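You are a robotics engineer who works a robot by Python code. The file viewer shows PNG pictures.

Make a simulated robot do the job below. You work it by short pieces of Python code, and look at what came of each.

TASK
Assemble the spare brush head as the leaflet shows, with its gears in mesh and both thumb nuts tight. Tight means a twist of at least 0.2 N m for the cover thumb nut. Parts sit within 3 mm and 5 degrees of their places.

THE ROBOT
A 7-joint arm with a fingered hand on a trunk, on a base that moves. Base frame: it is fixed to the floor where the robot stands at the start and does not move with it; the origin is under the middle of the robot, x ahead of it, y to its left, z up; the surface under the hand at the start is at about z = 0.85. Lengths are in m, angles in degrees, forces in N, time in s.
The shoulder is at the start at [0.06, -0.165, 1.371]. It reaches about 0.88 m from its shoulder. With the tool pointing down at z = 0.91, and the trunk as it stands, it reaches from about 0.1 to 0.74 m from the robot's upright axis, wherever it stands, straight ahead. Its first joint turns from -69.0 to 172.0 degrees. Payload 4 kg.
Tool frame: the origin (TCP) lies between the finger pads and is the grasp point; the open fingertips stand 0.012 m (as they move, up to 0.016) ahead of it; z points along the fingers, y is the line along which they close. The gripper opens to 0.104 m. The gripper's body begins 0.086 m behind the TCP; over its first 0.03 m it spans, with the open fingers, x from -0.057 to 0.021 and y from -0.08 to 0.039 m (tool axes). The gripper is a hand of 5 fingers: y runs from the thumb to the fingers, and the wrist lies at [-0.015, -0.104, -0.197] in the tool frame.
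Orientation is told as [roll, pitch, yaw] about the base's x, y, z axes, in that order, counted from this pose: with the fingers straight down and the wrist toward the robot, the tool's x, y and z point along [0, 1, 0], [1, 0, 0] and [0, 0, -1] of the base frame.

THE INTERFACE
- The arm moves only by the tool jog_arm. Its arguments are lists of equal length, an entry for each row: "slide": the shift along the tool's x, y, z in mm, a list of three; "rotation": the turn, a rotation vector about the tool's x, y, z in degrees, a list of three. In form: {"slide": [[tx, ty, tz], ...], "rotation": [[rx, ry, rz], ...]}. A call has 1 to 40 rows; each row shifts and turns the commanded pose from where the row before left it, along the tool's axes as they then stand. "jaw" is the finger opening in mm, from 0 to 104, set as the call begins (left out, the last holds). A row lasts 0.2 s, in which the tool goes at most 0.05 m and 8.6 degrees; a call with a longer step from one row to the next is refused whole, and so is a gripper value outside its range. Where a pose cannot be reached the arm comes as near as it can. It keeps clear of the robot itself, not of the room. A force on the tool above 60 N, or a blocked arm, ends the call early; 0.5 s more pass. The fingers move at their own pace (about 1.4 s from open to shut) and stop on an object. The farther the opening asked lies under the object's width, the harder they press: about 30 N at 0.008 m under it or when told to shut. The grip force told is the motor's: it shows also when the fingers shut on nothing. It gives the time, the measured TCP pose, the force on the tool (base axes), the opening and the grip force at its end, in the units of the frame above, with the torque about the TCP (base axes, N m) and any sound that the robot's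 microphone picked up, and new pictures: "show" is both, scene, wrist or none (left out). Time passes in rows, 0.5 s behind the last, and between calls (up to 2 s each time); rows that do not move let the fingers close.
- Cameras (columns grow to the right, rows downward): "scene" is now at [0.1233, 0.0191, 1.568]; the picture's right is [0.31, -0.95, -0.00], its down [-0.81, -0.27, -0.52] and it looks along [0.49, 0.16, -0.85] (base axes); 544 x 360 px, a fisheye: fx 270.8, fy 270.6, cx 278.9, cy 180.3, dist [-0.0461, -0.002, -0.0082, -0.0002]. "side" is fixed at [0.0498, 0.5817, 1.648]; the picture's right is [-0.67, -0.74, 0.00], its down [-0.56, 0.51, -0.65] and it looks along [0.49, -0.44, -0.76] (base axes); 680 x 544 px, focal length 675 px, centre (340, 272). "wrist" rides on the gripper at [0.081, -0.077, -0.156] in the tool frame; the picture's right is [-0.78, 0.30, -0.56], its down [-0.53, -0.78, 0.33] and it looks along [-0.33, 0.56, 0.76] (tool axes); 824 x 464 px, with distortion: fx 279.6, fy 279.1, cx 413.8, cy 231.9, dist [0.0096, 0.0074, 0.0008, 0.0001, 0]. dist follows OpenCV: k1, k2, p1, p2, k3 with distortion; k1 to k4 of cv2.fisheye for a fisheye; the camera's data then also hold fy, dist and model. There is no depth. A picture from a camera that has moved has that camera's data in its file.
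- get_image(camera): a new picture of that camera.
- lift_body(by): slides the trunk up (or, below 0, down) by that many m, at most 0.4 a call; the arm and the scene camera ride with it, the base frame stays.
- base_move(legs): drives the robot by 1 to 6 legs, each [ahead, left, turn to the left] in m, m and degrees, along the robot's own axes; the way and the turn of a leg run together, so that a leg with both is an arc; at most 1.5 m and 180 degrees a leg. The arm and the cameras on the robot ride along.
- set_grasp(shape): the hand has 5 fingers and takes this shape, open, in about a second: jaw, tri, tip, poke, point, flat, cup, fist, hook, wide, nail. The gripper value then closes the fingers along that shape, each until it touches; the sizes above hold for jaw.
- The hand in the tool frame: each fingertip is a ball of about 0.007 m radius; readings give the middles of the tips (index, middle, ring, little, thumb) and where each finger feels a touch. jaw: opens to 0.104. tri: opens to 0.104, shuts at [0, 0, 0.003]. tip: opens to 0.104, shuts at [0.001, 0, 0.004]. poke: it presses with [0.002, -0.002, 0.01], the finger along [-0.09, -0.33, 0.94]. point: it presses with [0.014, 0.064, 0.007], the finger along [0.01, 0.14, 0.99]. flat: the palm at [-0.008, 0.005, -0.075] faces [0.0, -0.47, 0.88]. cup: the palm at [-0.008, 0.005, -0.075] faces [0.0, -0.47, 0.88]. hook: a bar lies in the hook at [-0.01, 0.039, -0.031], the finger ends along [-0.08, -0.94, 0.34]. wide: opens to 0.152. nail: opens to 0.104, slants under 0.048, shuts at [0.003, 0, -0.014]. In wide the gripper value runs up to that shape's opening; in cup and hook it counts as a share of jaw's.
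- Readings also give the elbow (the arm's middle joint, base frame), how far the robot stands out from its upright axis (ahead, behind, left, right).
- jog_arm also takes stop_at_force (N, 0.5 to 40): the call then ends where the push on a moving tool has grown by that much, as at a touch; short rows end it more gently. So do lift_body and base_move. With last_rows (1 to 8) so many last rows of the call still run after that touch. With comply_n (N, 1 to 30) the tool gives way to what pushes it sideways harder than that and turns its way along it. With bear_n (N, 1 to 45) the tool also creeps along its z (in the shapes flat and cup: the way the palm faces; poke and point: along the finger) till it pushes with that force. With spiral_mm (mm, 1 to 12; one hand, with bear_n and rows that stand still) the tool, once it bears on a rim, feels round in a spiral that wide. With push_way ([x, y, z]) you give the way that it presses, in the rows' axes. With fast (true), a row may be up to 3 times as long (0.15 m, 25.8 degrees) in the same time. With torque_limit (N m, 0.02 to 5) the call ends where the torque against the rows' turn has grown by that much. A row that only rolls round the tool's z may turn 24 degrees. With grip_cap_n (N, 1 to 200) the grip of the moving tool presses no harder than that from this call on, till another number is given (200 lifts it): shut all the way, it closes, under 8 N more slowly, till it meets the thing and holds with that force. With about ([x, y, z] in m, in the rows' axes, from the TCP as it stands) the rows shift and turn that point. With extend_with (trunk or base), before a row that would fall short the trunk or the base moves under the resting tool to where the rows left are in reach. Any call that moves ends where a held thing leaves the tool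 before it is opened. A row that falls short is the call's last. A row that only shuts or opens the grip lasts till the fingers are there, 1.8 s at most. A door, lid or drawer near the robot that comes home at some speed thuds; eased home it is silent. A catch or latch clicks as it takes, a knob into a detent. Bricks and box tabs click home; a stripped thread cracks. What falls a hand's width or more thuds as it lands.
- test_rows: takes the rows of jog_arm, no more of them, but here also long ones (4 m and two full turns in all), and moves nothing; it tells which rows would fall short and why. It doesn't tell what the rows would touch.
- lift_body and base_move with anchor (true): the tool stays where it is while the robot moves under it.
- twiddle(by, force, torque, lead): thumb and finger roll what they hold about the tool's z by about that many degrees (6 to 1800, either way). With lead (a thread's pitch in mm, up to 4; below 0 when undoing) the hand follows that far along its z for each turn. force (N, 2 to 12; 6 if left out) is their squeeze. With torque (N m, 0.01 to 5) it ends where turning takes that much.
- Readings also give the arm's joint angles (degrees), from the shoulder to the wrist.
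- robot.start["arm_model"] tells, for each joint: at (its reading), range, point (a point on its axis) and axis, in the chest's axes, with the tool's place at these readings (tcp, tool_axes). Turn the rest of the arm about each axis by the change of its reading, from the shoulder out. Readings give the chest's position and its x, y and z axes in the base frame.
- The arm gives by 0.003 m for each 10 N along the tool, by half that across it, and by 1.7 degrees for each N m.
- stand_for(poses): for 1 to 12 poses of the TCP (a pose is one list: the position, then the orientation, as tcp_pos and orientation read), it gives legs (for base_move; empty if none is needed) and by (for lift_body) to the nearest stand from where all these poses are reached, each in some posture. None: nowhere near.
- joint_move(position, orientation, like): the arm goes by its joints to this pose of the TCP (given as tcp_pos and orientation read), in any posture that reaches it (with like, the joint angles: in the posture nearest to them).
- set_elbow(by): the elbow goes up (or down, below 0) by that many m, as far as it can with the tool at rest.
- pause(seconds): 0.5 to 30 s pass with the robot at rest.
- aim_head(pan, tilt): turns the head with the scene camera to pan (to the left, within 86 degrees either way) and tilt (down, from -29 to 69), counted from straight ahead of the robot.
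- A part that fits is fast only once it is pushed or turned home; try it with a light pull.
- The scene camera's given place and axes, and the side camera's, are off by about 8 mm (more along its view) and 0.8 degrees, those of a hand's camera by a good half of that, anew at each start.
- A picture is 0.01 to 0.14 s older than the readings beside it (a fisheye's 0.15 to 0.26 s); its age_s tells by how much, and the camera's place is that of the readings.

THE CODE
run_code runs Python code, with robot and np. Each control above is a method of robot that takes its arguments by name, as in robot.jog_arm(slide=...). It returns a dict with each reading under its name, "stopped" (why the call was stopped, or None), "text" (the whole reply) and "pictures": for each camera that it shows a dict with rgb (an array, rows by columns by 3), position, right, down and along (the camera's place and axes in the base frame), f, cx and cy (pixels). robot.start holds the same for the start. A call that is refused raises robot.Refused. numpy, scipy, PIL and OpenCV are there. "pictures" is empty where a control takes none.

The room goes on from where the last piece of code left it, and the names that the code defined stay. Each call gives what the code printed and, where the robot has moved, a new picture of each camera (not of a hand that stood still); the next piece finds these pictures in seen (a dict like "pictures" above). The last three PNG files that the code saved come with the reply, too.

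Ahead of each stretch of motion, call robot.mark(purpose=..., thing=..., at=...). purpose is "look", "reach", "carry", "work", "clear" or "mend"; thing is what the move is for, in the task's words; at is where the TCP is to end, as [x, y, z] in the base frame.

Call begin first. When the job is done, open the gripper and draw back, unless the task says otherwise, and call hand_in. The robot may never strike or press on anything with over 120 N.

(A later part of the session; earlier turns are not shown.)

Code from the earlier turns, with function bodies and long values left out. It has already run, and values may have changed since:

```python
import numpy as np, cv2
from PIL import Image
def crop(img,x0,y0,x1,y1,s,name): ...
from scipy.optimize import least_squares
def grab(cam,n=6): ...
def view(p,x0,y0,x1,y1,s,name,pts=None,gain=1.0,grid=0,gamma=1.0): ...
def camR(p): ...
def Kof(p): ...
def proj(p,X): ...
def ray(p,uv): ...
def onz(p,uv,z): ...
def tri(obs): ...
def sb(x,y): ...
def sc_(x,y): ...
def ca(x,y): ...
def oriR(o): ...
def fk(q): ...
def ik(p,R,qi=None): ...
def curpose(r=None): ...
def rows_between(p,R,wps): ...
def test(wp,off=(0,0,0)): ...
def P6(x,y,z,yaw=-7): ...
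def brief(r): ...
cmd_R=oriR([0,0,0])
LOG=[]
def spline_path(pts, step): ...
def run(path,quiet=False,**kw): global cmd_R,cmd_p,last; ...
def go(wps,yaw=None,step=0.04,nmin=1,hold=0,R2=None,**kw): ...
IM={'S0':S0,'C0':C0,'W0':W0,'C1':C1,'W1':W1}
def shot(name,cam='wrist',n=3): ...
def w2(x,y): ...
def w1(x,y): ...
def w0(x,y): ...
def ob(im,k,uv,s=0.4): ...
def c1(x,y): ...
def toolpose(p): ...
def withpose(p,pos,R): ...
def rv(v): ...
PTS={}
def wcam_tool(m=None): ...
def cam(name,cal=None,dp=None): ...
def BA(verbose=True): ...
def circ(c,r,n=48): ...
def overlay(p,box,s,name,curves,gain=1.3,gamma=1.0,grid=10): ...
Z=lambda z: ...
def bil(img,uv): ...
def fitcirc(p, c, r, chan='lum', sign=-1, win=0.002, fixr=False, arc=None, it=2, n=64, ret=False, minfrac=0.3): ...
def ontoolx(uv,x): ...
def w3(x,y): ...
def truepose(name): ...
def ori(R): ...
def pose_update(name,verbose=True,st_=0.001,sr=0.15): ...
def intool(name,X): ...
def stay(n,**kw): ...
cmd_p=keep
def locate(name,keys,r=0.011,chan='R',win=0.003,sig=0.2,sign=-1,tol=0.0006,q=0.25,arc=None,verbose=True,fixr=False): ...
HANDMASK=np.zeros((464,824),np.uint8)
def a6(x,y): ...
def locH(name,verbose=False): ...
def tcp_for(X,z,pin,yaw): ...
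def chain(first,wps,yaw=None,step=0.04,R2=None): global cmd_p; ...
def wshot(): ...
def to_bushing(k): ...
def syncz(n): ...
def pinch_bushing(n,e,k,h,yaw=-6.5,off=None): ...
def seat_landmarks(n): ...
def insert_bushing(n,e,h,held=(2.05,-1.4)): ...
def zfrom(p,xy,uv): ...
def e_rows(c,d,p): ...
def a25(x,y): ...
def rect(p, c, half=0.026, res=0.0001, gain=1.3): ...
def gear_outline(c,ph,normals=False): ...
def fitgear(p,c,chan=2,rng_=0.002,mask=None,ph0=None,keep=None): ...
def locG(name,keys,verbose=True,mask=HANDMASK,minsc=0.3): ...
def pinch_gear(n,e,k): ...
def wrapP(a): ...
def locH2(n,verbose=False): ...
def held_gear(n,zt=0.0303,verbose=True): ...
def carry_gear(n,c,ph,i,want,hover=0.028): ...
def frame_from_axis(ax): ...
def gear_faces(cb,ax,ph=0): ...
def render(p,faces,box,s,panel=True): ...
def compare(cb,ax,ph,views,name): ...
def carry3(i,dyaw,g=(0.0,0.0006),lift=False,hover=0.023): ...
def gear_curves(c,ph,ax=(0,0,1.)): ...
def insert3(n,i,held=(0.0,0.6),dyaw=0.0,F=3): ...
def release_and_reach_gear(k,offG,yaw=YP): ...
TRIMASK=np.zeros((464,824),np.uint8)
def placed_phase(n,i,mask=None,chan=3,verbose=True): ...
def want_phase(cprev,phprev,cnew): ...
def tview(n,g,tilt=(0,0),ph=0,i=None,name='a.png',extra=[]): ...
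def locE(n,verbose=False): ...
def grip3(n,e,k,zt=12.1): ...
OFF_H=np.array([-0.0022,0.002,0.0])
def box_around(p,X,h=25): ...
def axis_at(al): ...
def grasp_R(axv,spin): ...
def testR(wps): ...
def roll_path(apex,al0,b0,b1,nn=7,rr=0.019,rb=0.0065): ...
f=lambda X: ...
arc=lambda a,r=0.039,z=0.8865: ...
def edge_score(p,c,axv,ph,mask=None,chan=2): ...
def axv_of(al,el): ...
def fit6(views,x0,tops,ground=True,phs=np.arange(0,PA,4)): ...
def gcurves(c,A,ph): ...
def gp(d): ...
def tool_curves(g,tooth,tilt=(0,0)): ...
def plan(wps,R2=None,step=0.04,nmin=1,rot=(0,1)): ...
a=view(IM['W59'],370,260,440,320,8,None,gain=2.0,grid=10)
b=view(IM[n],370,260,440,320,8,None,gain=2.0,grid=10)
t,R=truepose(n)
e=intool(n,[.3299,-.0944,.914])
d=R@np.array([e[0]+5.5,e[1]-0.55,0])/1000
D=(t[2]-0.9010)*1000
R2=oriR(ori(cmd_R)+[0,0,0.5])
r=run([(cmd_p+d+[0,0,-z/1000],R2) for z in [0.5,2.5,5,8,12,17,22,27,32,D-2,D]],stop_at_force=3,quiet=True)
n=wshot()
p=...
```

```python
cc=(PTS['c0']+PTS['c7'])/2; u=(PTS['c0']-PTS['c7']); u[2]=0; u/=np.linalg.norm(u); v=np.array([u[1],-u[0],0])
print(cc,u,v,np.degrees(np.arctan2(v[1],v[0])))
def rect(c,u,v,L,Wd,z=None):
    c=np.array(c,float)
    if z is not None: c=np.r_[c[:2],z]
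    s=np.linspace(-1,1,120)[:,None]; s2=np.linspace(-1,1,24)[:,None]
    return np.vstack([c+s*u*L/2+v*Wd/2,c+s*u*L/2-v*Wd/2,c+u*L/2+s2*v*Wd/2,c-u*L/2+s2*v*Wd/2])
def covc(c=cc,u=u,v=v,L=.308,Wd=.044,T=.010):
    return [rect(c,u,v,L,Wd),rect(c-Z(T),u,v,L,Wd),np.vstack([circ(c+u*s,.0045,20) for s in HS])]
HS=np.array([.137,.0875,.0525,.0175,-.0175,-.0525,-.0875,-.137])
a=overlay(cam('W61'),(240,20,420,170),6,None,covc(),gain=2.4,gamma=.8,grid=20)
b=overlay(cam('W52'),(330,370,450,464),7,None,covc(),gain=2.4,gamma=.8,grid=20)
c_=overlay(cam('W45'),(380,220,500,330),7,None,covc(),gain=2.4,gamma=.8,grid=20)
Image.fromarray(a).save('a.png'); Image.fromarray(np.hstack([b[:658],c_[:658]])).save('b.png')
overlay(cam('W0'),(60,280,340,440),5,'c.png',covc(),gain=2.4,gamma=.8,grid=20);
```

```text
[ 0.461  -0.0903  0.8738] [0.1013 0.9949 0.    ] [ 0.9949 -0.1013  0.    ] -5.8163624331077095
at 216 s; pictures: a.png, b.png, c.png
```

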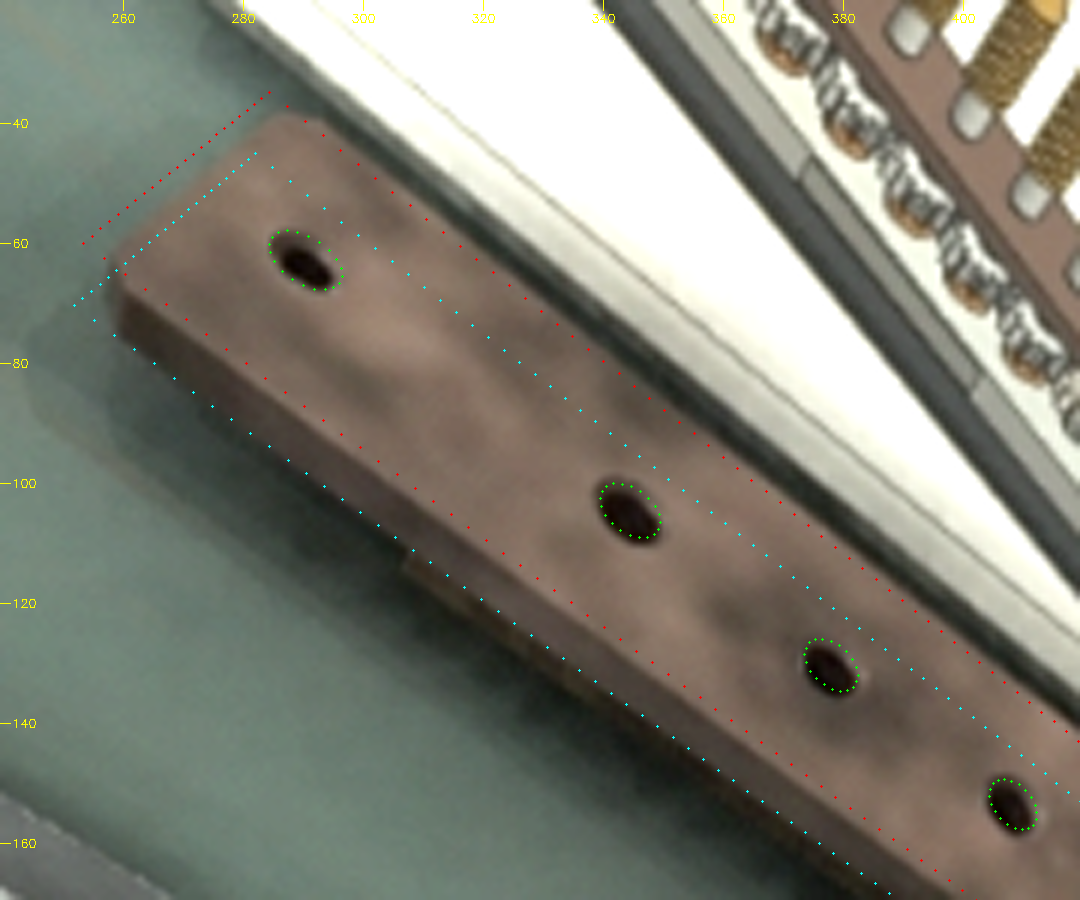

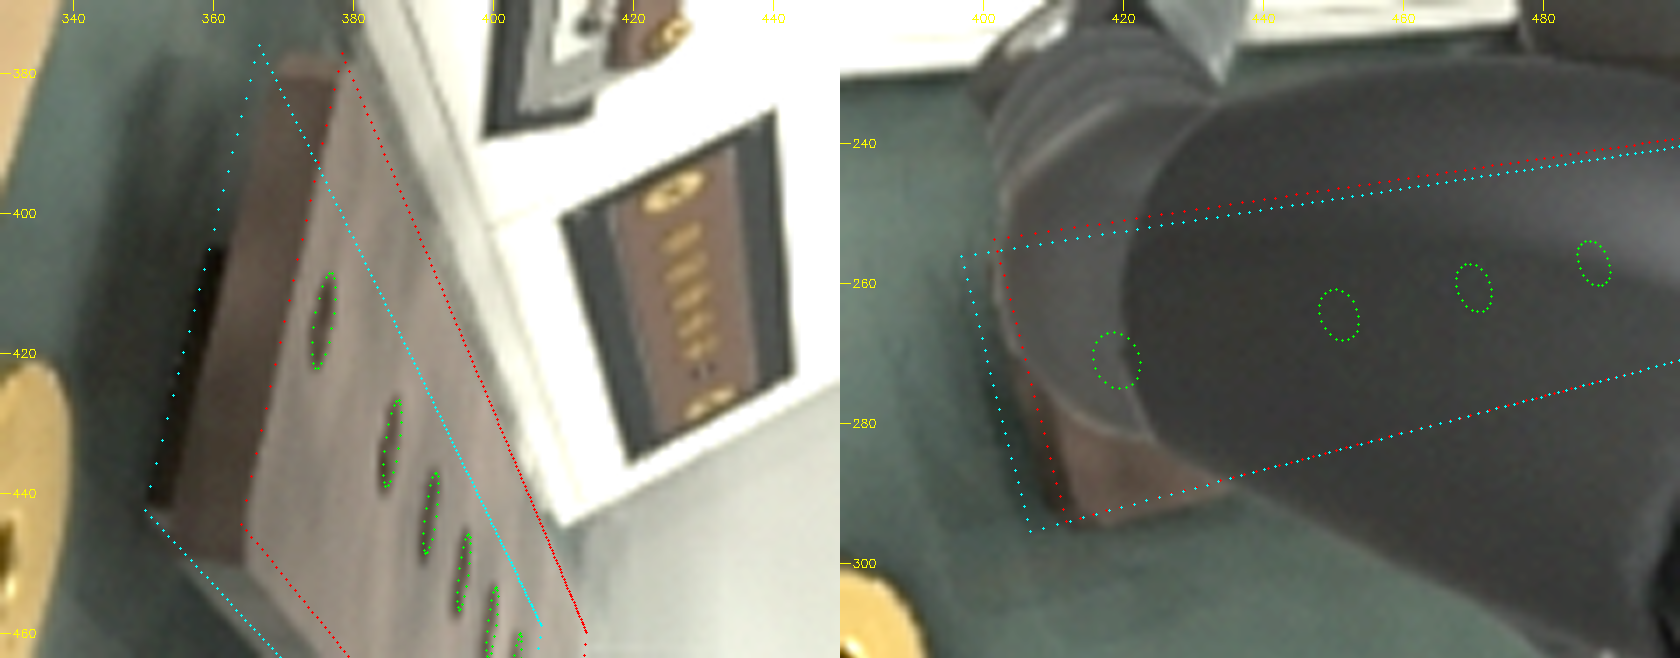

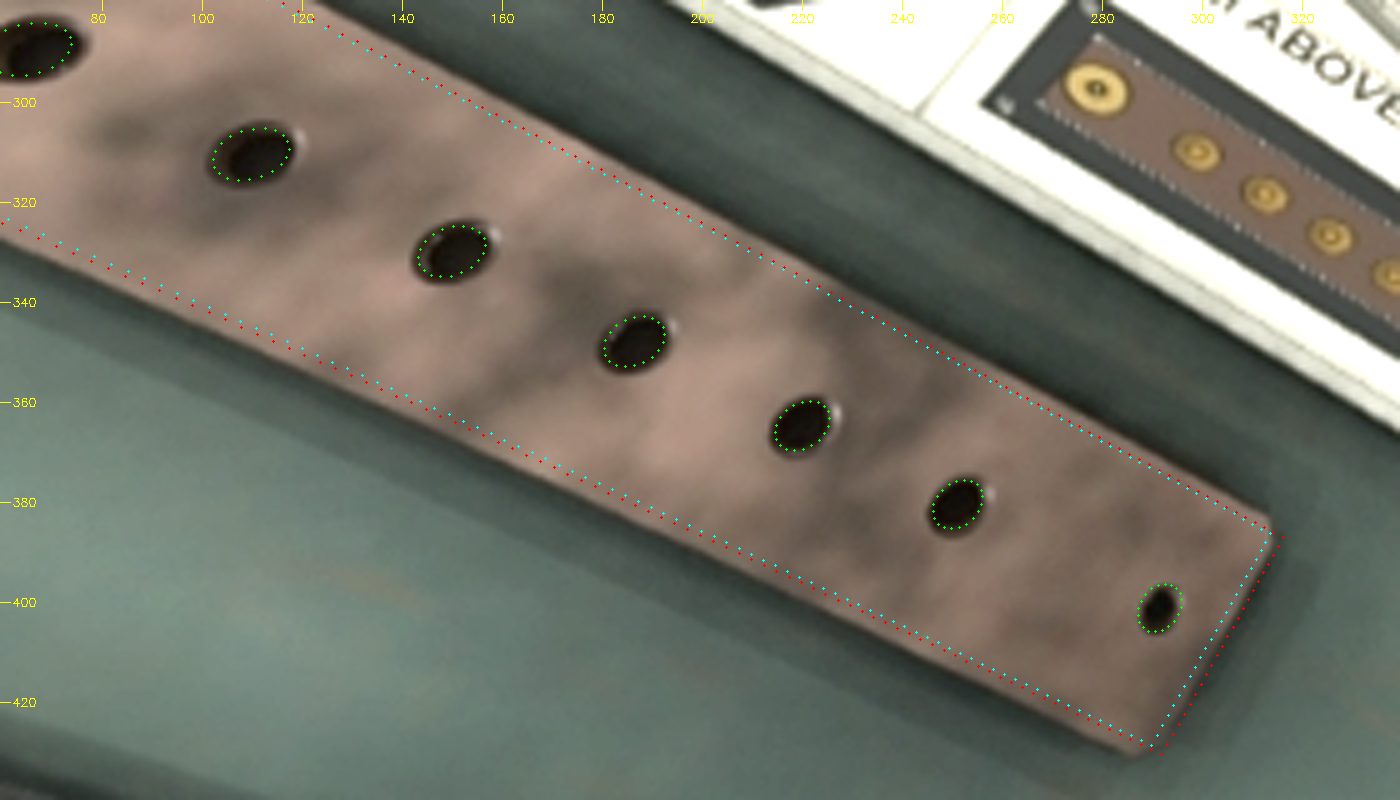

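```python
for nm in ['W60','W61']:
    for i in (1,2): ob(nm,'P%d'%i,proj(cam(nm),fitgear(cam(nm),PTS['P%d'%i],chan=3,rng_=.001)[0])[0],0.25)
    locate(nm,['c0','c1','c2','c3'],r=0.0045,chan='R',sign=1,win=.0015,tol=.0008,q=.3,sig=.6,verbose=False)
    pose_update(nm)
hc=(PTS['h1'][:2]+PTS['post'][:2])/2; hu=np.r_[PTS['h1'][:2]-PTS['post'][:2],0]; hu/=np.linalg.norm(hu); hv=np.array([hu[1],-hu[0],0]); print(hc,np.degrees(np.arctan2(hv[1],hv[0])))
ims=[]
for nm in ['W60','W61']:
    p=cam(nm); row=[]
    for i in range(1,6):
        c,ph,sc=fitgear(p,PTS['k%d'%i]+Z(.010),chan=3,rng_=.001,mask=TRIMASK)
        top=np.r_[c[:2],0.9287]; uu=proj(p,top)[0]
        nom=np.r_[hc,0]+hu*(.0875-.035*(i-1))
        print(nm,i,'gear centre off nominal (along, across)',np.round([(c-nom)@hu*1000,(c-nom)@hv*1000],2),round(wrapP(ph),1),round(sc,2))
        im=overlay(p,(uu[0]-16,uu[1]-16,uu[0]+17,uu[1]+17),9,None,[circ(top,.003,24),circ(top-Z(.001),.004,32)],gain=1.3,grid=0)
        row.append(im[:288,:288])
    ims.append(np.hstack(row))
Image.fromarray(np.vstack(ims)).save('a.png')
for k in ['studL','studR']: print(k,np.round([(PTS[k]-np.r_[hc,0])@hu*1000,(PTS[k]-np.r_[hc,0])@hv*1000,PTS[k][2]*1000],1))
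seenw=set()
for cp,kw,r in LOG:
    if r.get('shape')=='tri' and not r.get('touch'):
        w=round(r['gripper_width']*1000)
        if w not in seenw: seenw.add(w); print(w,r['fingertips'])
```

```text
W60 dp [-0.02 -0.1   0.19] [-0.6  0.3  0.7] res 0.57 true [329.3 -91.6 939.4] [-0.01  0.1  -8.41] true-cmd [-2.6 -0.3 -0.6]
W61 dp [-0.1  -0.07  0.07] [0.7 0.7 0.6] res 1.0 true [330.6 -88.3 903.1] [ 0.11  0.22 -7.93] true-cmd [-2.   0.9  2.1]
[ 0.3385 -0.0076] -5.763082720978025
W60 1 gear centre off nominal (along, across) [-0.07  1.61] 2.5 0.86
W60 2 gear centre off nominal (along, across) [-0.44  0.34] -7.2 0.78
W60 3 gear centre off nominal (along, across) [-0.02  1.32] 10.8 0.79
W60 4 gear centre off nominal (along, across) [-0.26  1.61] -7.2 0.73
W60 5 gear centre off nominal (along, across) [-1.16  0.02] 3.6 0.54
W61 1 gear centre off nominal (along, across) [-0.09  1.64] 2.4 0.87
W61 2 gear centre off nominal (along, across) [-0.43  0.26] -6.9 0.84
W61 3 gear centre off nominal (along, across) [-0.14  1.25] 10.8 0.8
W61 4 gear centre off nominal (along, across) [-0.31  1.5 ] -7.1 0.7
W61 5 gear centre off nominal (along, across) [-1.07 -0.4 ] 2.8 0.36
studL [136.2   1.5 917.9]
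studR [-136.4   -0.3  917.9]
32 [[0.0075, 0.0226, 0.0045], [-0.0088, 0.0225, 0.0037], [-0.0247, -0.007, -0.0545], [-0.0366, -0.0084, -0.062], [0.0005, -0.0239, 0.003]]
22 [[0.0082, 0.0181, 0.0038], [-0.0088, 0.0176, 0.0035], [-0.0247, -0.007, -0.0545], [-0.0367, -0.0084, -0.0617], [0.0, -0.0208, 0.0031]]
23 [[0.0075, 0.0194, 0.0045], [-0.0074, 0.0184, 0.0026], [-0.0248, -0.0055, -0.0578], [-0.037, -0.0087, -0.0637], [-0.0007, -0.0193, 0.0029]]
24 [[0.0087, 0.0179, 0.0044], [-0.0075, 0.0186, 0.0038], [-0.0244, -0.0063, -0.0559], [-0.0353, -0.009, -0.0623], [-0.0003, -0.0186, 0.0024]]
25 [[0.0084, 0.0178, 0.0048], [-0.0093, 0.0192, 0.0041], [-0.026, -0.0069, -0.0563], [-0.0359, -0.0083, -0.0622], [0.0003, -0.0178, 0.0031]]
27 [[0.0086, 0.0205, 0.004], [-0.0079, 0.0206, 0.0032], [-0.0252, -0.0071, -0.0562], [-0.0364, -0.0088, -0.0622], [-0.0001, -0.0213, 0.0035]]
at 216 s; pictures: a.png
```

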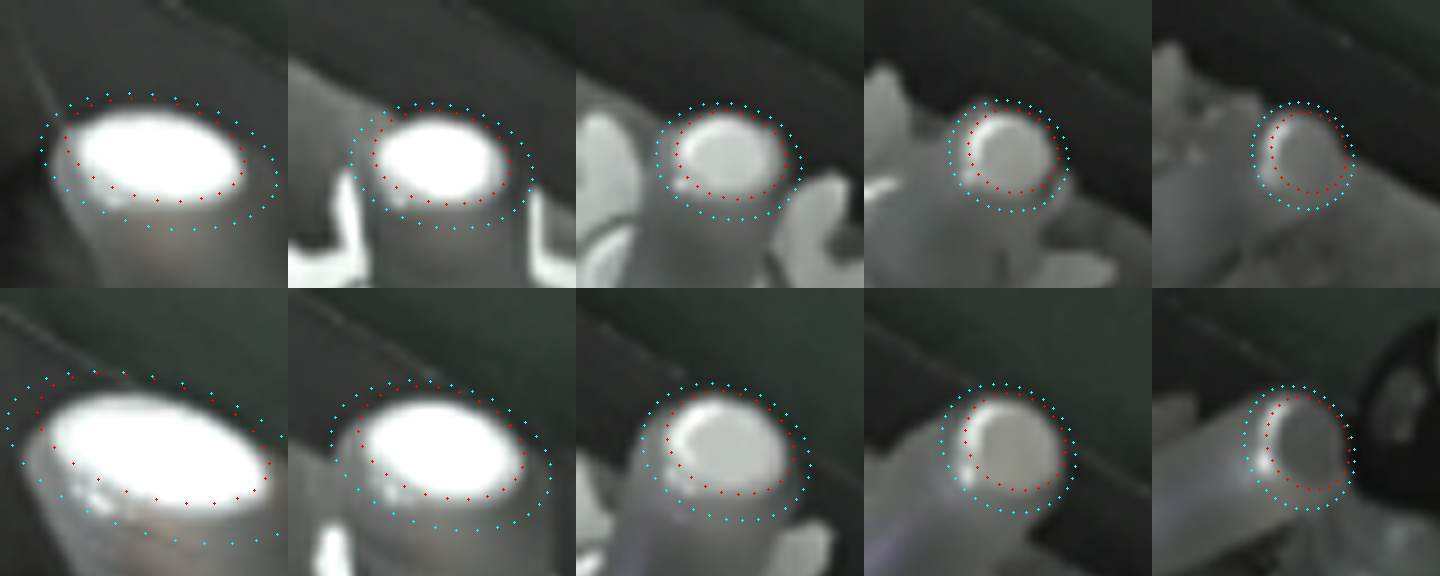

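```python
syncz(n)
robot.mark(purpose='clear',thing='drive gear',at=(cmd_p+[0,0,0.05]).tolist())
run([(cmd_p.copy(),cmd_R)]*1,jaw=62,quiet=True)
CC=np.array([.461,-.0903,.8736])
T=tcp_for(CC,0.893,(-0.0003,0.0),-5.8)-OFF_H
robot.mark(purpose='reach',thing='cover plate',at=[T[0],T[1],0.8735])
up=cmd_p+[0.02,0,0.052]; mid=T+[-0.022,0,0.042]
path=chain([(cmd_p+[0,0,z],cmd_R) for z in (0.006,0.02,0.036)],[up,mid,T],yaw=-5.8,step=0.032)
r=run(path); print(r['fingertips'])
n=wshot(); p=cam(n)
overlay(p,(150,100,480,340),4,'a.png',covc(L=.303,Wd=.048,T=.008),gain=2.2,gamma=.8,grid=20);
```

```text
stopped=None | clock=220.8 | tcp_pos=[0.4611, -0.0905, 0.8916] | orientation=[0.3, 0.0, -6.0] | wrist_force=[0.0, -0.1, -0.2] | torque=[0.01, 0.02, 0.04] | gripper_width=0.0623 | finger_force=0.0
    {"joints allow a turn about the tool's z of": [140.0, -30.0]}
    read-cmd mm [-2.1  1.5 -1.4]
[[0.009, 0.038, 0.0034], [-0.0086, 0.0391, 0.0042], [-0.0249, -0.0063, -0.0543], [-0.0365, -0.0087, -0.0605], [-0.0006, -0.0382, 0.0033]]
at 221 s; pictures: scene, wrist, side, a.png
```

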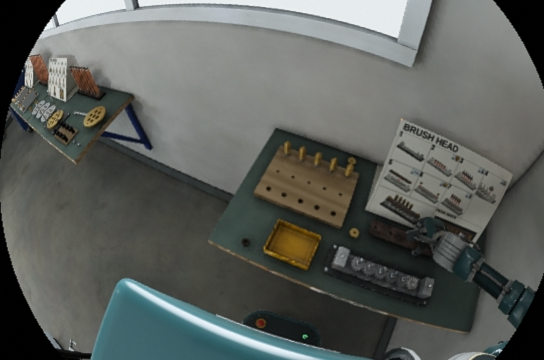

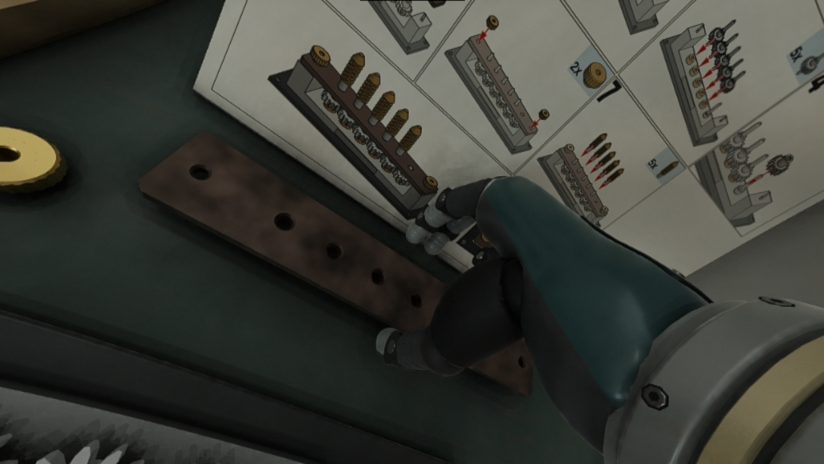

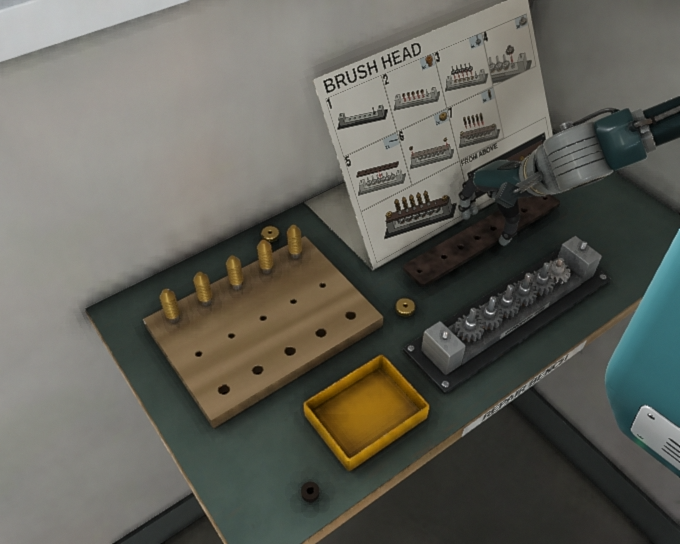

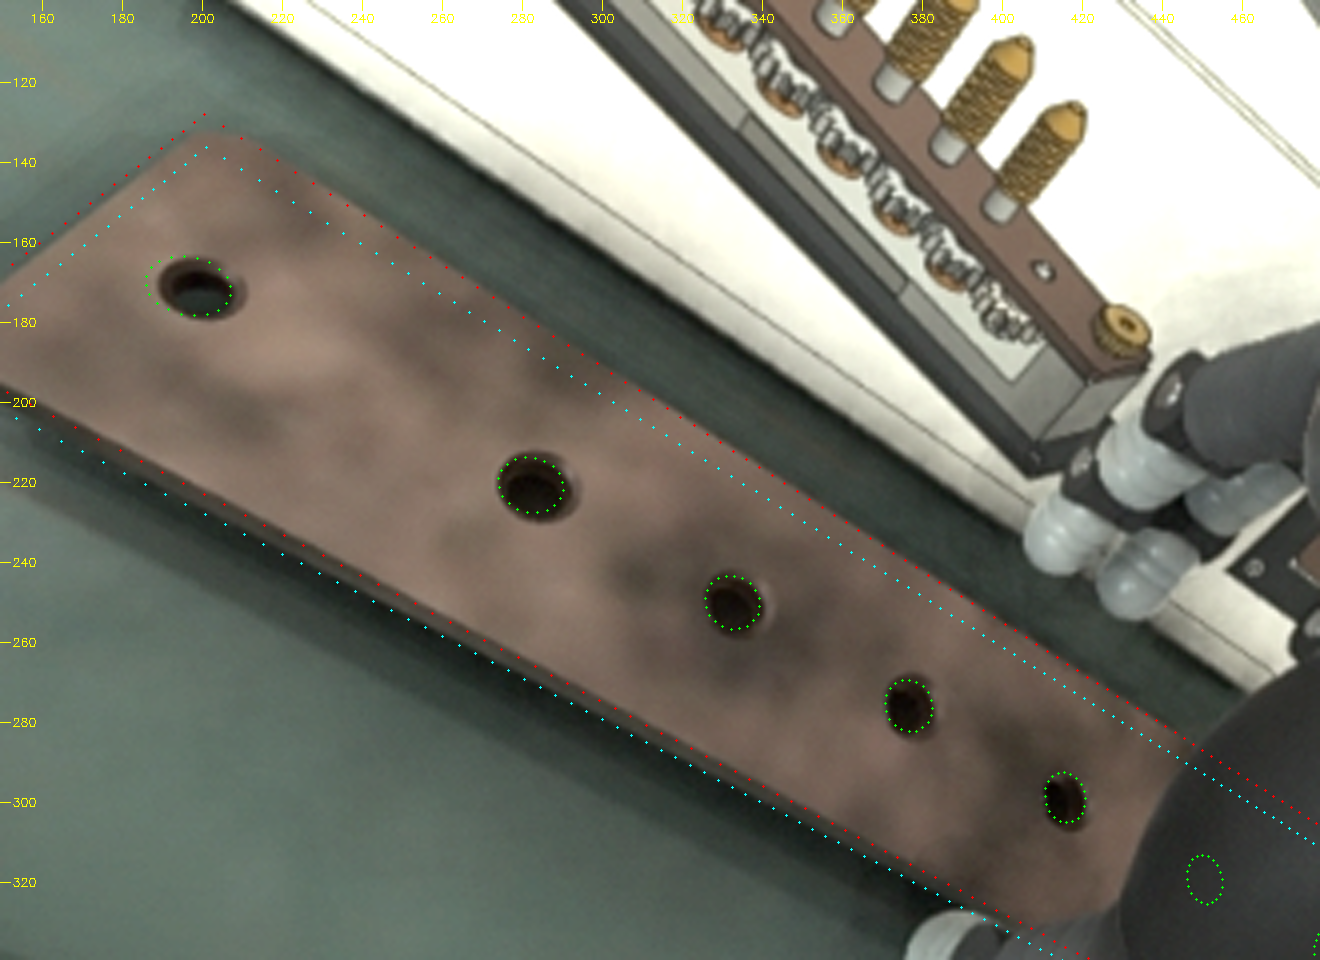

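```python
def edge_find(p,X,N,win=0.0025,chan='RG',sign=0,mask=None):
    img=p['f32']; g={'RG':(img[...,0]-img[...,1])/(img.mean(2)+15)*100,'lum':np.log(img.mean(2)+8)*50,'R':np.log(img[...,0]+8)*50}[chan].astype(np.float32)
    rs=np.linspace(-win,win,41); P=X[:,None]+N[:,None]*rs[None,:,None]
    uv=proj(p,P.reshape(-1,3)).reshape(len(X),41,2); vv=bil(g,uv)
    d=np.gradient(cv2.GaussianBlur(vv,(9,1),1.6),axis=1); d=np.abs(d) if sign==0 else d*sign
    j=np.argmax(d[:,2:-2],1)+2; ii=np.arange(len(X)); m=d[ii,j]; den=d[ii,j-1]-2*m+d[ii,j+1]
    off=np.where(np.abs(den)>1e-9,0.5*(d[ii,j-1]-d[ii,j+1])/np.where(np.abs(den)>1e-9,den,1),0)
    s=rs[j]+np.clip(off,-1,1)*(rs[1]-rs[0]); H,Wd=g.shape; c=uv[:,20]
    ok=(j>2)&(j<38)&(c[:,0]>4)&(c[:,0]<Wd-5)&(c[:,1]>4)&(c[:,1]<H-5)&(m>0.3*np.percentile(m,70))
    if mask is not None: ok&=mask[np.clip(c[:,1].astype(int),0,H-1),np.clip(c[:,0].astype(int),0,Wd-1)]==0
    return proj(p,X+N*s[:,None]),ok,s
CM=np.zeros((464,824),np.uint8)
cv2.fillPoly(CM,[np.array([(372,318),(372,362),(440,385),(470,375),(528,340),(545,380),(600,464),(824,464),(824,200),(520,160),(440,170),(398,225),(398,262),(440,290),(425,322)])],1)
CS=dict(L=.3025,W=.048,r0=.0045,r1=.0053,hs=.136)
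def cov_model(S=CS):
    # cover frame: x along (to the left), y across (away), z up, origin top centre
    X=[];N=[];K=[]
    s=np.linspace(-S['L']/2+.008,S['L']/2-.008,70)
    for sg,k in ((1,'far'),(-1,'near')):
        X.append(np.c_[s,np.full(70,sg*S['W']/2),np.zeros(70)]); N.append(np.tile([0,sg,0.],(70,1))); K+=[k]*70
    s=np.linspace(-S['W']/2+.007,S['W']/2-.007,12)
    for sg,k in ((1,'left'),(-1,'right')):
        X.append(np.c_[np.full(12,sg*S['L']/2),s,np.zeros(12)]); N.append(np.tile([sg,0,0.],(12,1))); K+=[k]*12
    a=np.linspace(0,2*np.pi,24,endpoint=False); D=np.c_[np.cos(a),np.sin(a),np.zeros(24)]
    for i,h in enumerate([S['hs'],.0875,.0525,.0175,-.0175,-.0525,-.0875,-S['hs']]):
        X.append(np.array([h,0,0])+D*(S['r0'] if i in (0,7) else S['r1'])); N.append(D); K+=['h%d'%i]*24
    return np.vstack(X),np.vstack(N),np.array(K)
def cov_axes(yaw):
    a=np.radians(yaw); return np.array([[-np.sin(a),np.cos(a),0],[np.cos(a),np.sin(a),0],[0,0,1.]]).T   # columns: along, across, up (left-handed on purpose)
def fit_cover(p,c,A,free='xyr',shape=False,it=3,win=.0025,use=None,verbose=True):
    global CS
    c=np.array(c,float); A=A.copy(); S=dict(CS); keys=list(S)
    for k in range(it):
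        X,N,K=cov_model(S); Xw=c+X@A.T; Nw=N@A.T
        U=np.zeros((len(X),2)); ok=np.zeros(len(X),bool)
        for g in set(K):
            m=K==g
            if use is not None and g not in use: continue
            U[m],ok[m],_=edge_find(p,Xw[m],Nw[m],win if g[0]!='h' else min(win,.0018),'R',1 if g[0]=='h' else -1,CM)
        n2=proj(p,Xw+Nw*.0005)-proj(p,Xw); T=np.cross(Nw,A[:,2]); t2=proj(p,Xw+T*.0005)-proj(p,Xw); t2/=np.linalg.norm(t2,axis=1)[:,None]; nn=np.c_[-t2[:,1],t2[:,0]]
        def unpack(x):
            S2={kk:S[kk]+(x[6+i]/1000 if shape else 0) for i,kk in enumerate(keys)}
            return c+x[:3]/1000, rv(np.radians(A@x[3:6]))@A, S2
        pri=np.array([.01,.01,100 if 'z' not in free else .01,100 if 'o' not in free else 1.0,100 if 't' not in free else .01,.01]+[.01]*5)
        def f(x):
            c2,A2,S2=unpack(x); X2=cov_model(S2)[0]
            return np.r_[((proj(p,c2+X2[ok]@A2.T)-U[ok])*nn[ok]).sum(1),x*pri]
        s=least_squares(f,np.zeros(11),loss='cauchy',f_scale=.35) if False else least_squares(lambda x:(lambda r:np.r_[np.sign(r[:-11])*np.sqrt(np.log1p((r[:-11]/.35)**2))*.35,r[-11:]])(f(x)),np.zeros(11))
        c,A,S=unpack(s.x); win=max(win*.7,.0012)
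    res=f(s.x)[:-11]
    if verbose: print('c',np.round(c*1000,2),'yaw',round(np.degrees(np.arctan2(-A[0,0],A[1,0])),2),'left end up deg',round(np.degrees(np.arcsin(A[2,0])),2),'far side up',round(np.degrees(np.arcsin(A[2,1])),2),{k:round(v*1000,2) for k,v in S.items()} if shape else '', 'res',{g:(int(ok[K==g].sum()),round(float(np.median(np.abs(res[K[ok]==g]))),2)) for g in sorted(set(K[ok]))})
    return c,A,S
cC,AC,S=fit_cover(p,CC,cov_axes(-5.8),shape=True,it=4)
print(intool(n,cC),ori(truepose(n)[1]))
for nm in ['W0','W61','W60']: fit_cover(cam(nm),CC,cov_axes(-5.8),shape=True,it=4)
X=cov_model(S)[0]
overlay(p,(120,110,560,410),3,'a.png',[cC+X@AC.T],gain=2.2,gamma=.8,grid=20);
```

```text
c [461.2 -90.7 873.6] yaw -6.0 left end up deg 0.0 far side up 0.0 {'L': np.float64(301.83), 'W': np.float64(48.12), 'r0': np.float64(4.12), 'r1': np.float64(4.97), 'hs': np.float64(136.63)} res {np.str_('far'): (33, 0.14), np.str_('h0'): (24, 0.49), np.str_('h1'): (24, 0.51), np.str_('h2'): (24, 0.51), np.str_('h3'): (24, 0.66), np.str_('h4'): (21, 0.92), np.str_('h7'): (20, 0.36), np.str_('left'): (12, 0.12), np.str_('near'): (46, 0.13), np.str_('right'): (11, 0.65)}
[-0.2839  0.1173 17.9989] [ 0.3  0.  -6. ]
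c [461.04 -90.36 873.6 ] yaw -5.93 left end up deg -0.0 far side up 0.0 {'L': np.float64(306.03), 'W': np.float64(48.5), 'r0': np.float64(3.16), 'r1': np.float64(5.18), 'hs': np.float64(136.95)} res {np.str_('far'): (70, 0.2), np.str_('h1'): (24, 0.52), np.str_('h2'): (24, 0.38), np.str_('h3'): (24, 0.32), np.str_('h4'): (22, 0.59), np.str_('h5'): (24, 0.56), np.str_('h6'): (24, 0.58), np.str_('h7'): (24, 0.22), np.str_('near'): (60, 0.15), np.str_('right'): (12, 0.11)}
c [461.39 -90.44 873.6 ] yaw -5.95 left end up deg 0.0 far side up 0.0 {'L': np.float64(303.75), 'W': np.float64(48.74), 'r0': np.float64(4.02), 'r1': np.float64(4.22), 'hs': np.float64(137.62)} res {np.str_('far'): (43, 0.27), np.str_('h0'): (18, 0.21), np.str_('h1'): (24, 0.68), np.str_('h2'): (24, 0.62), np.str_('h3'): (24, 0.42), np.str_('h4'): (13, 0.45), np.str_('left'): (12, 0.36), np.str_('near'): (38, 0.22)}
c [461.27 -90.33 873.6 ] yaw -5.76 left end up deg -0.0 far side up 0.0 {'L': np.float64(303.37), 'W': np.float64(48.52), 'r0': np.float64(2.87), 'r1': np.float64(4.14), 'hs': np.float64(136.59)} res {np.str_('far'): (44, 0.44), np.str_('h0'): (24, 0.39), np.str_('h1'): (24, 0.39), np.str_('h2'): (24, 0.26), np.str_('h3'): (24, 0.38), np.str_('h4'): (24, 0.44), np.str_('left'): (12, 0.25), np.str_('near'): (41, 0.32)}
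at 221 s; pictures: a.png
```

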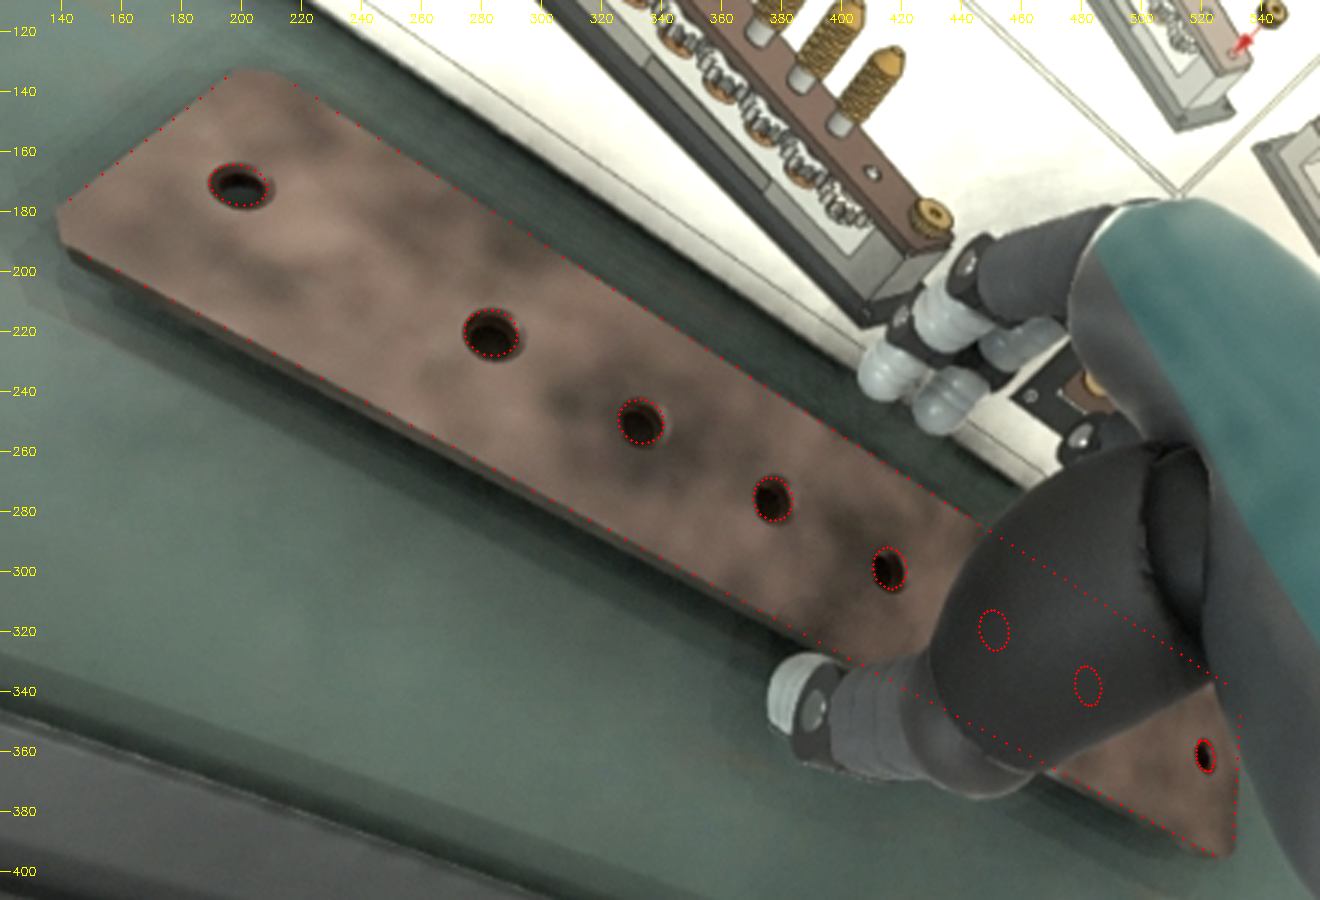

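```python
CS.update(L=.303,W=.0483,r0=.0042,r1=.005,hs=.1365)
syncz(n); z0=cmd_p[2]; print(z0)
T=cmd_p+[0,0,-0.0185]
r=run([(cmd_p+[0,0,-.008],cmd_R),(cmd_p+[0,0,-.0155],cmd_R),(T,cmd_R)],quiet=True); print(r['tcp_pos'],r['wrist_force'])
r=run([(T,cmd_R)]*3,jaw=36,grip_cap_n=22); print(r['fingertips'])
n=wshot(); p=cam(n)
c2,A2,_=fit_cover(p,np.r_[cC[:2],.8732],AC,it=3); print(intool(n,c2))
overlay(p,(100,90,560,420),3,'a.png',[c2+cov_model()[0]@A2.T],gain=2.2,gamma=.8,grid=20);
```

```text
0.8916
[0.4615, -0.0893, 0.8743] [-0.1, 0.2, 0.7]
stopped=None | clock=223.3 | tcp_pos=[0.4614, -0.0893, 0.8744] | orientation=[0.2, 0.0, -6.1] | wrist_force=[-0.1, -0.2, 0.5] | torque=[0.0, 0.02, -0.04] | gripper_width=0.0393 | finger_force=14.0
    {'mean force': [-0.46, 0.05, 0.04], 'touch': [[0.0094, 0.0238, 0.0039], [-0.0091, 0.0238, 0.0042], None, None, [-0.0002, -0.0241, 0.0033]], "joints allow a turn about the tool's z of": [140.0, -30.0]}
    read-cmd mm [-1.8  2.7  1.3]
[[0.0093, 0.0281, 0.0042], [-0.0095, 0.0283, 0.0031], [-0.0245, -0.0073, -0.0634], [-0.0363, -0.0071, -0.0696], [0.0, -0.0288, 0.0032]]
c [462.01 -90.17 873.2 ] yaw -6.07 left end up deg 0.0 far side up 0.0  res {np.str_('far'): (29, 0.34), np.str_('h0'): (24, 1.29), np.str_('h1'): (24, 0.93), np.str_('h2'): (24, 0.63), np.str_('h3'): (23, 0.57), np.str_('h4'): (21, 1.01), np.str_('h7'): (8, 0.53), np.str_('left'): (12, 0.19), np.str_('near'): (48, 0.16), np.str_('right'): (1, 0.29)}
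[-0.7998  0.697   1.1964]
at 223 s; pictures: scene, wrist, side, a.png
```

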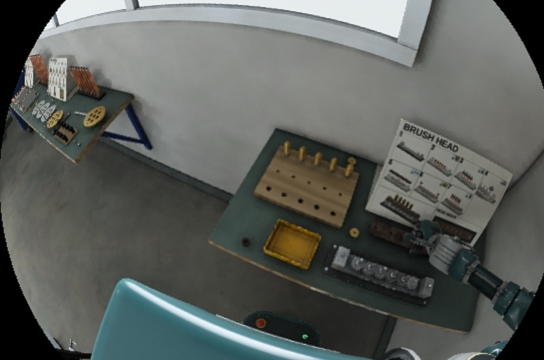

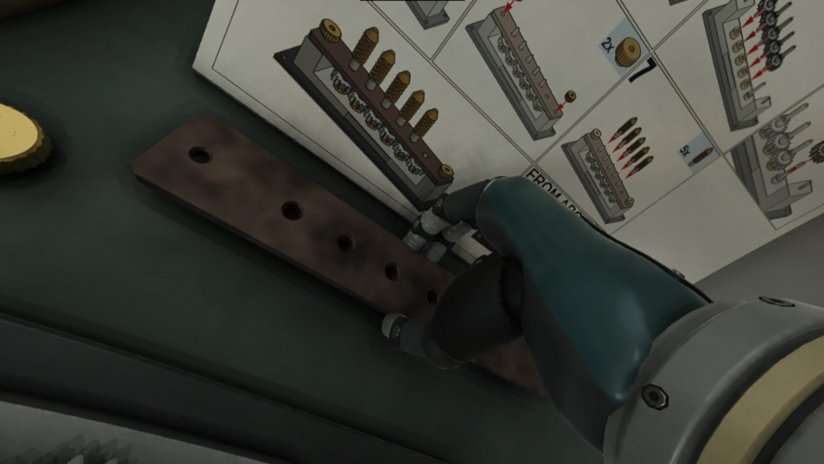

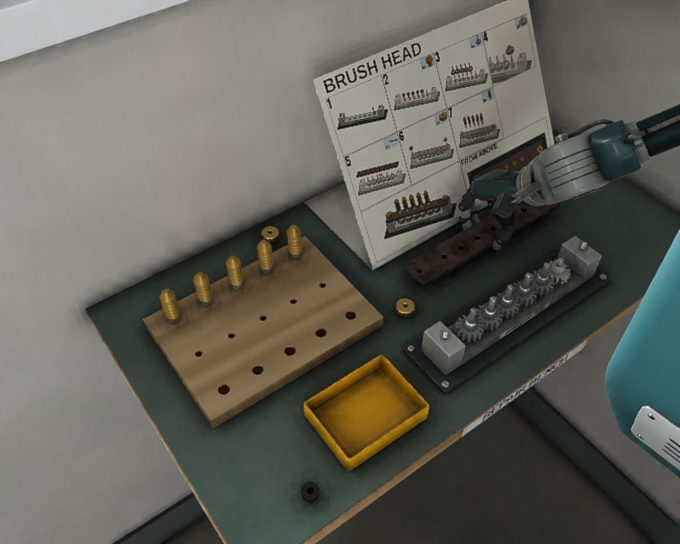

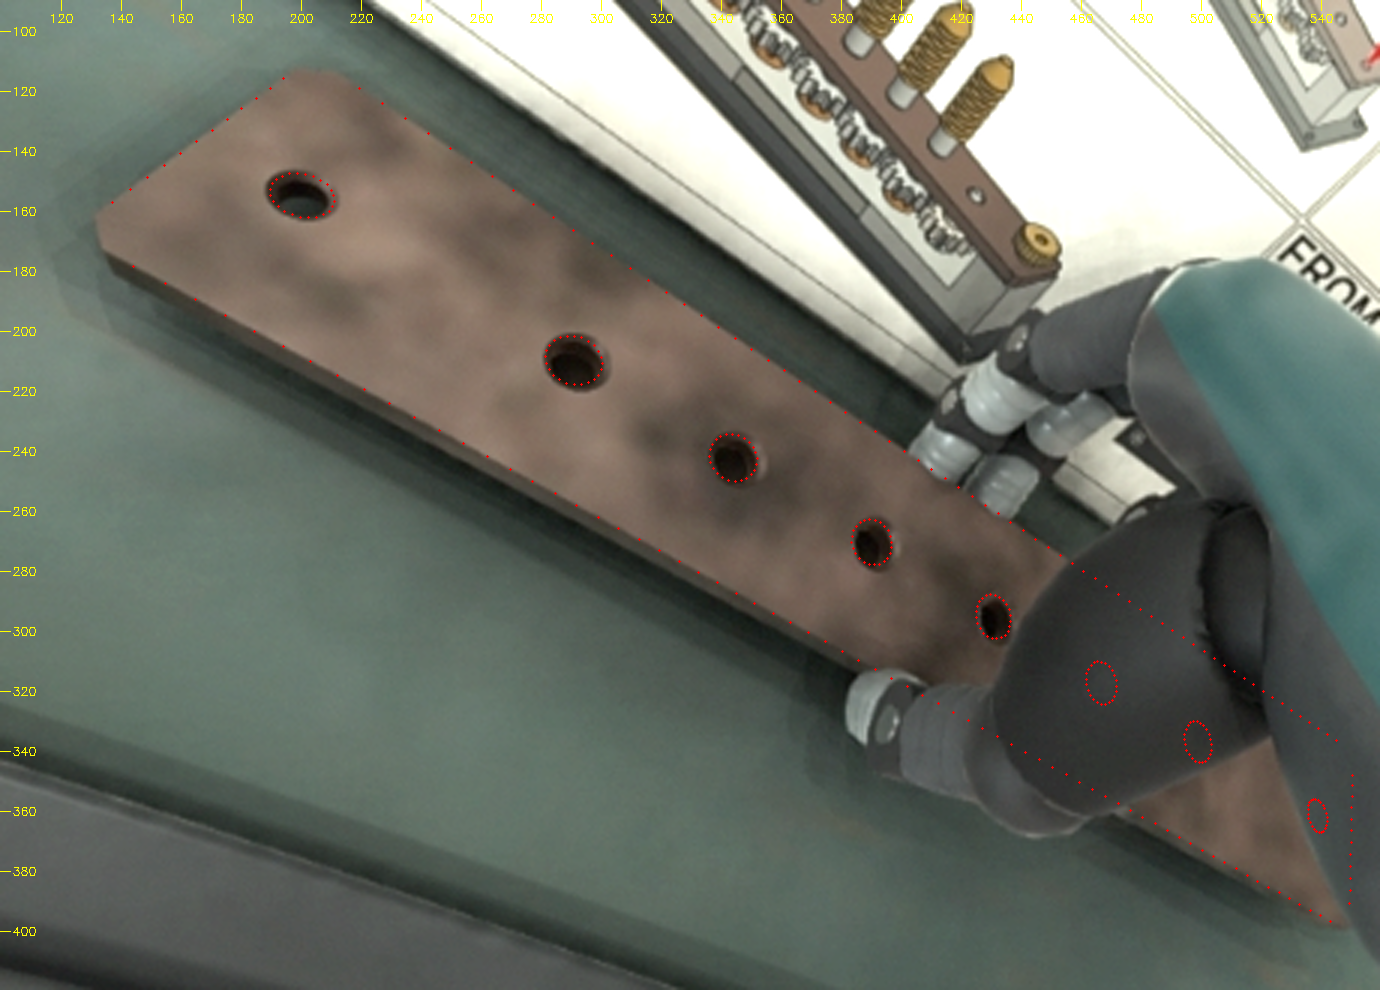

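```python
nref=n; cref=intool(n,c2); syncz(n)
HC=np.array([.3391,-.0078])
T=tcp_for(np.r_[HC,0],0.950,(-0.0003,0.0002),-5.8)-OFF_H
robot.mark(purpose='carry',thing='cover plate',at=[T[0],T[1],0.914])
up=cmd_p+[-0.012,0.008,0.066]; mid=T+[0.04,-0.027,0.010]
path=chain([(cmd_p+[0,0,z],cmd_R) for z in (0.001,0.005,0.013,0.026)],[up,mid,T],R2=oriR([0,0,-5.6]),step=0.024)
r=run(path+[path[-1]]*2,jaw=30); print(r['fingertips'])
n=wshot(); p=cam(n); t,R=truepose(n); t0,R0=truepose(nref)
c3=t+R@R0.T@(c2-t0); A3=R@R0.T@A2
overlay(p,(60,60,560,420),3,'a.png',[c3+cov_model()[0]@A3.T],gain=2.0,gamma=.8,grid=20);
```

```text
stopped=None | clock=226.9 | tcp_pos=[0.338, -0.0077, 0.9501] | orientation=[0.3, 0.2, -5.6] | wrist_force=[0.4, -0.2, -9.1] | torque=[0.0, 0.01, 0.02] | gripper_width=0.0387 | finger_force=21.7
    {'mean force': [-0.3, -0.21, -8.53], 'touch': [[0.0092, 0.024, 0.0042], [-0.0083, 0.0248, 0.0046], None, None, [-0.0009, -0.0239, 0.0032]], "joints allow a turn about the tool's z of": [90.0, -40.0]}
    read-cmd mm [-3.1  1.8  0.1]
[[0.0093, 0.0281, 0.0042], [-0.0095, 0.0283, 0.0031], [-0.0249, -0.0055, -0.0651], [-0.0367, -0.006, -0.0695], [0.0, -0.0288, 0.0032]]
at 227 s; pictures: scene, wrist, side, a.png
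```

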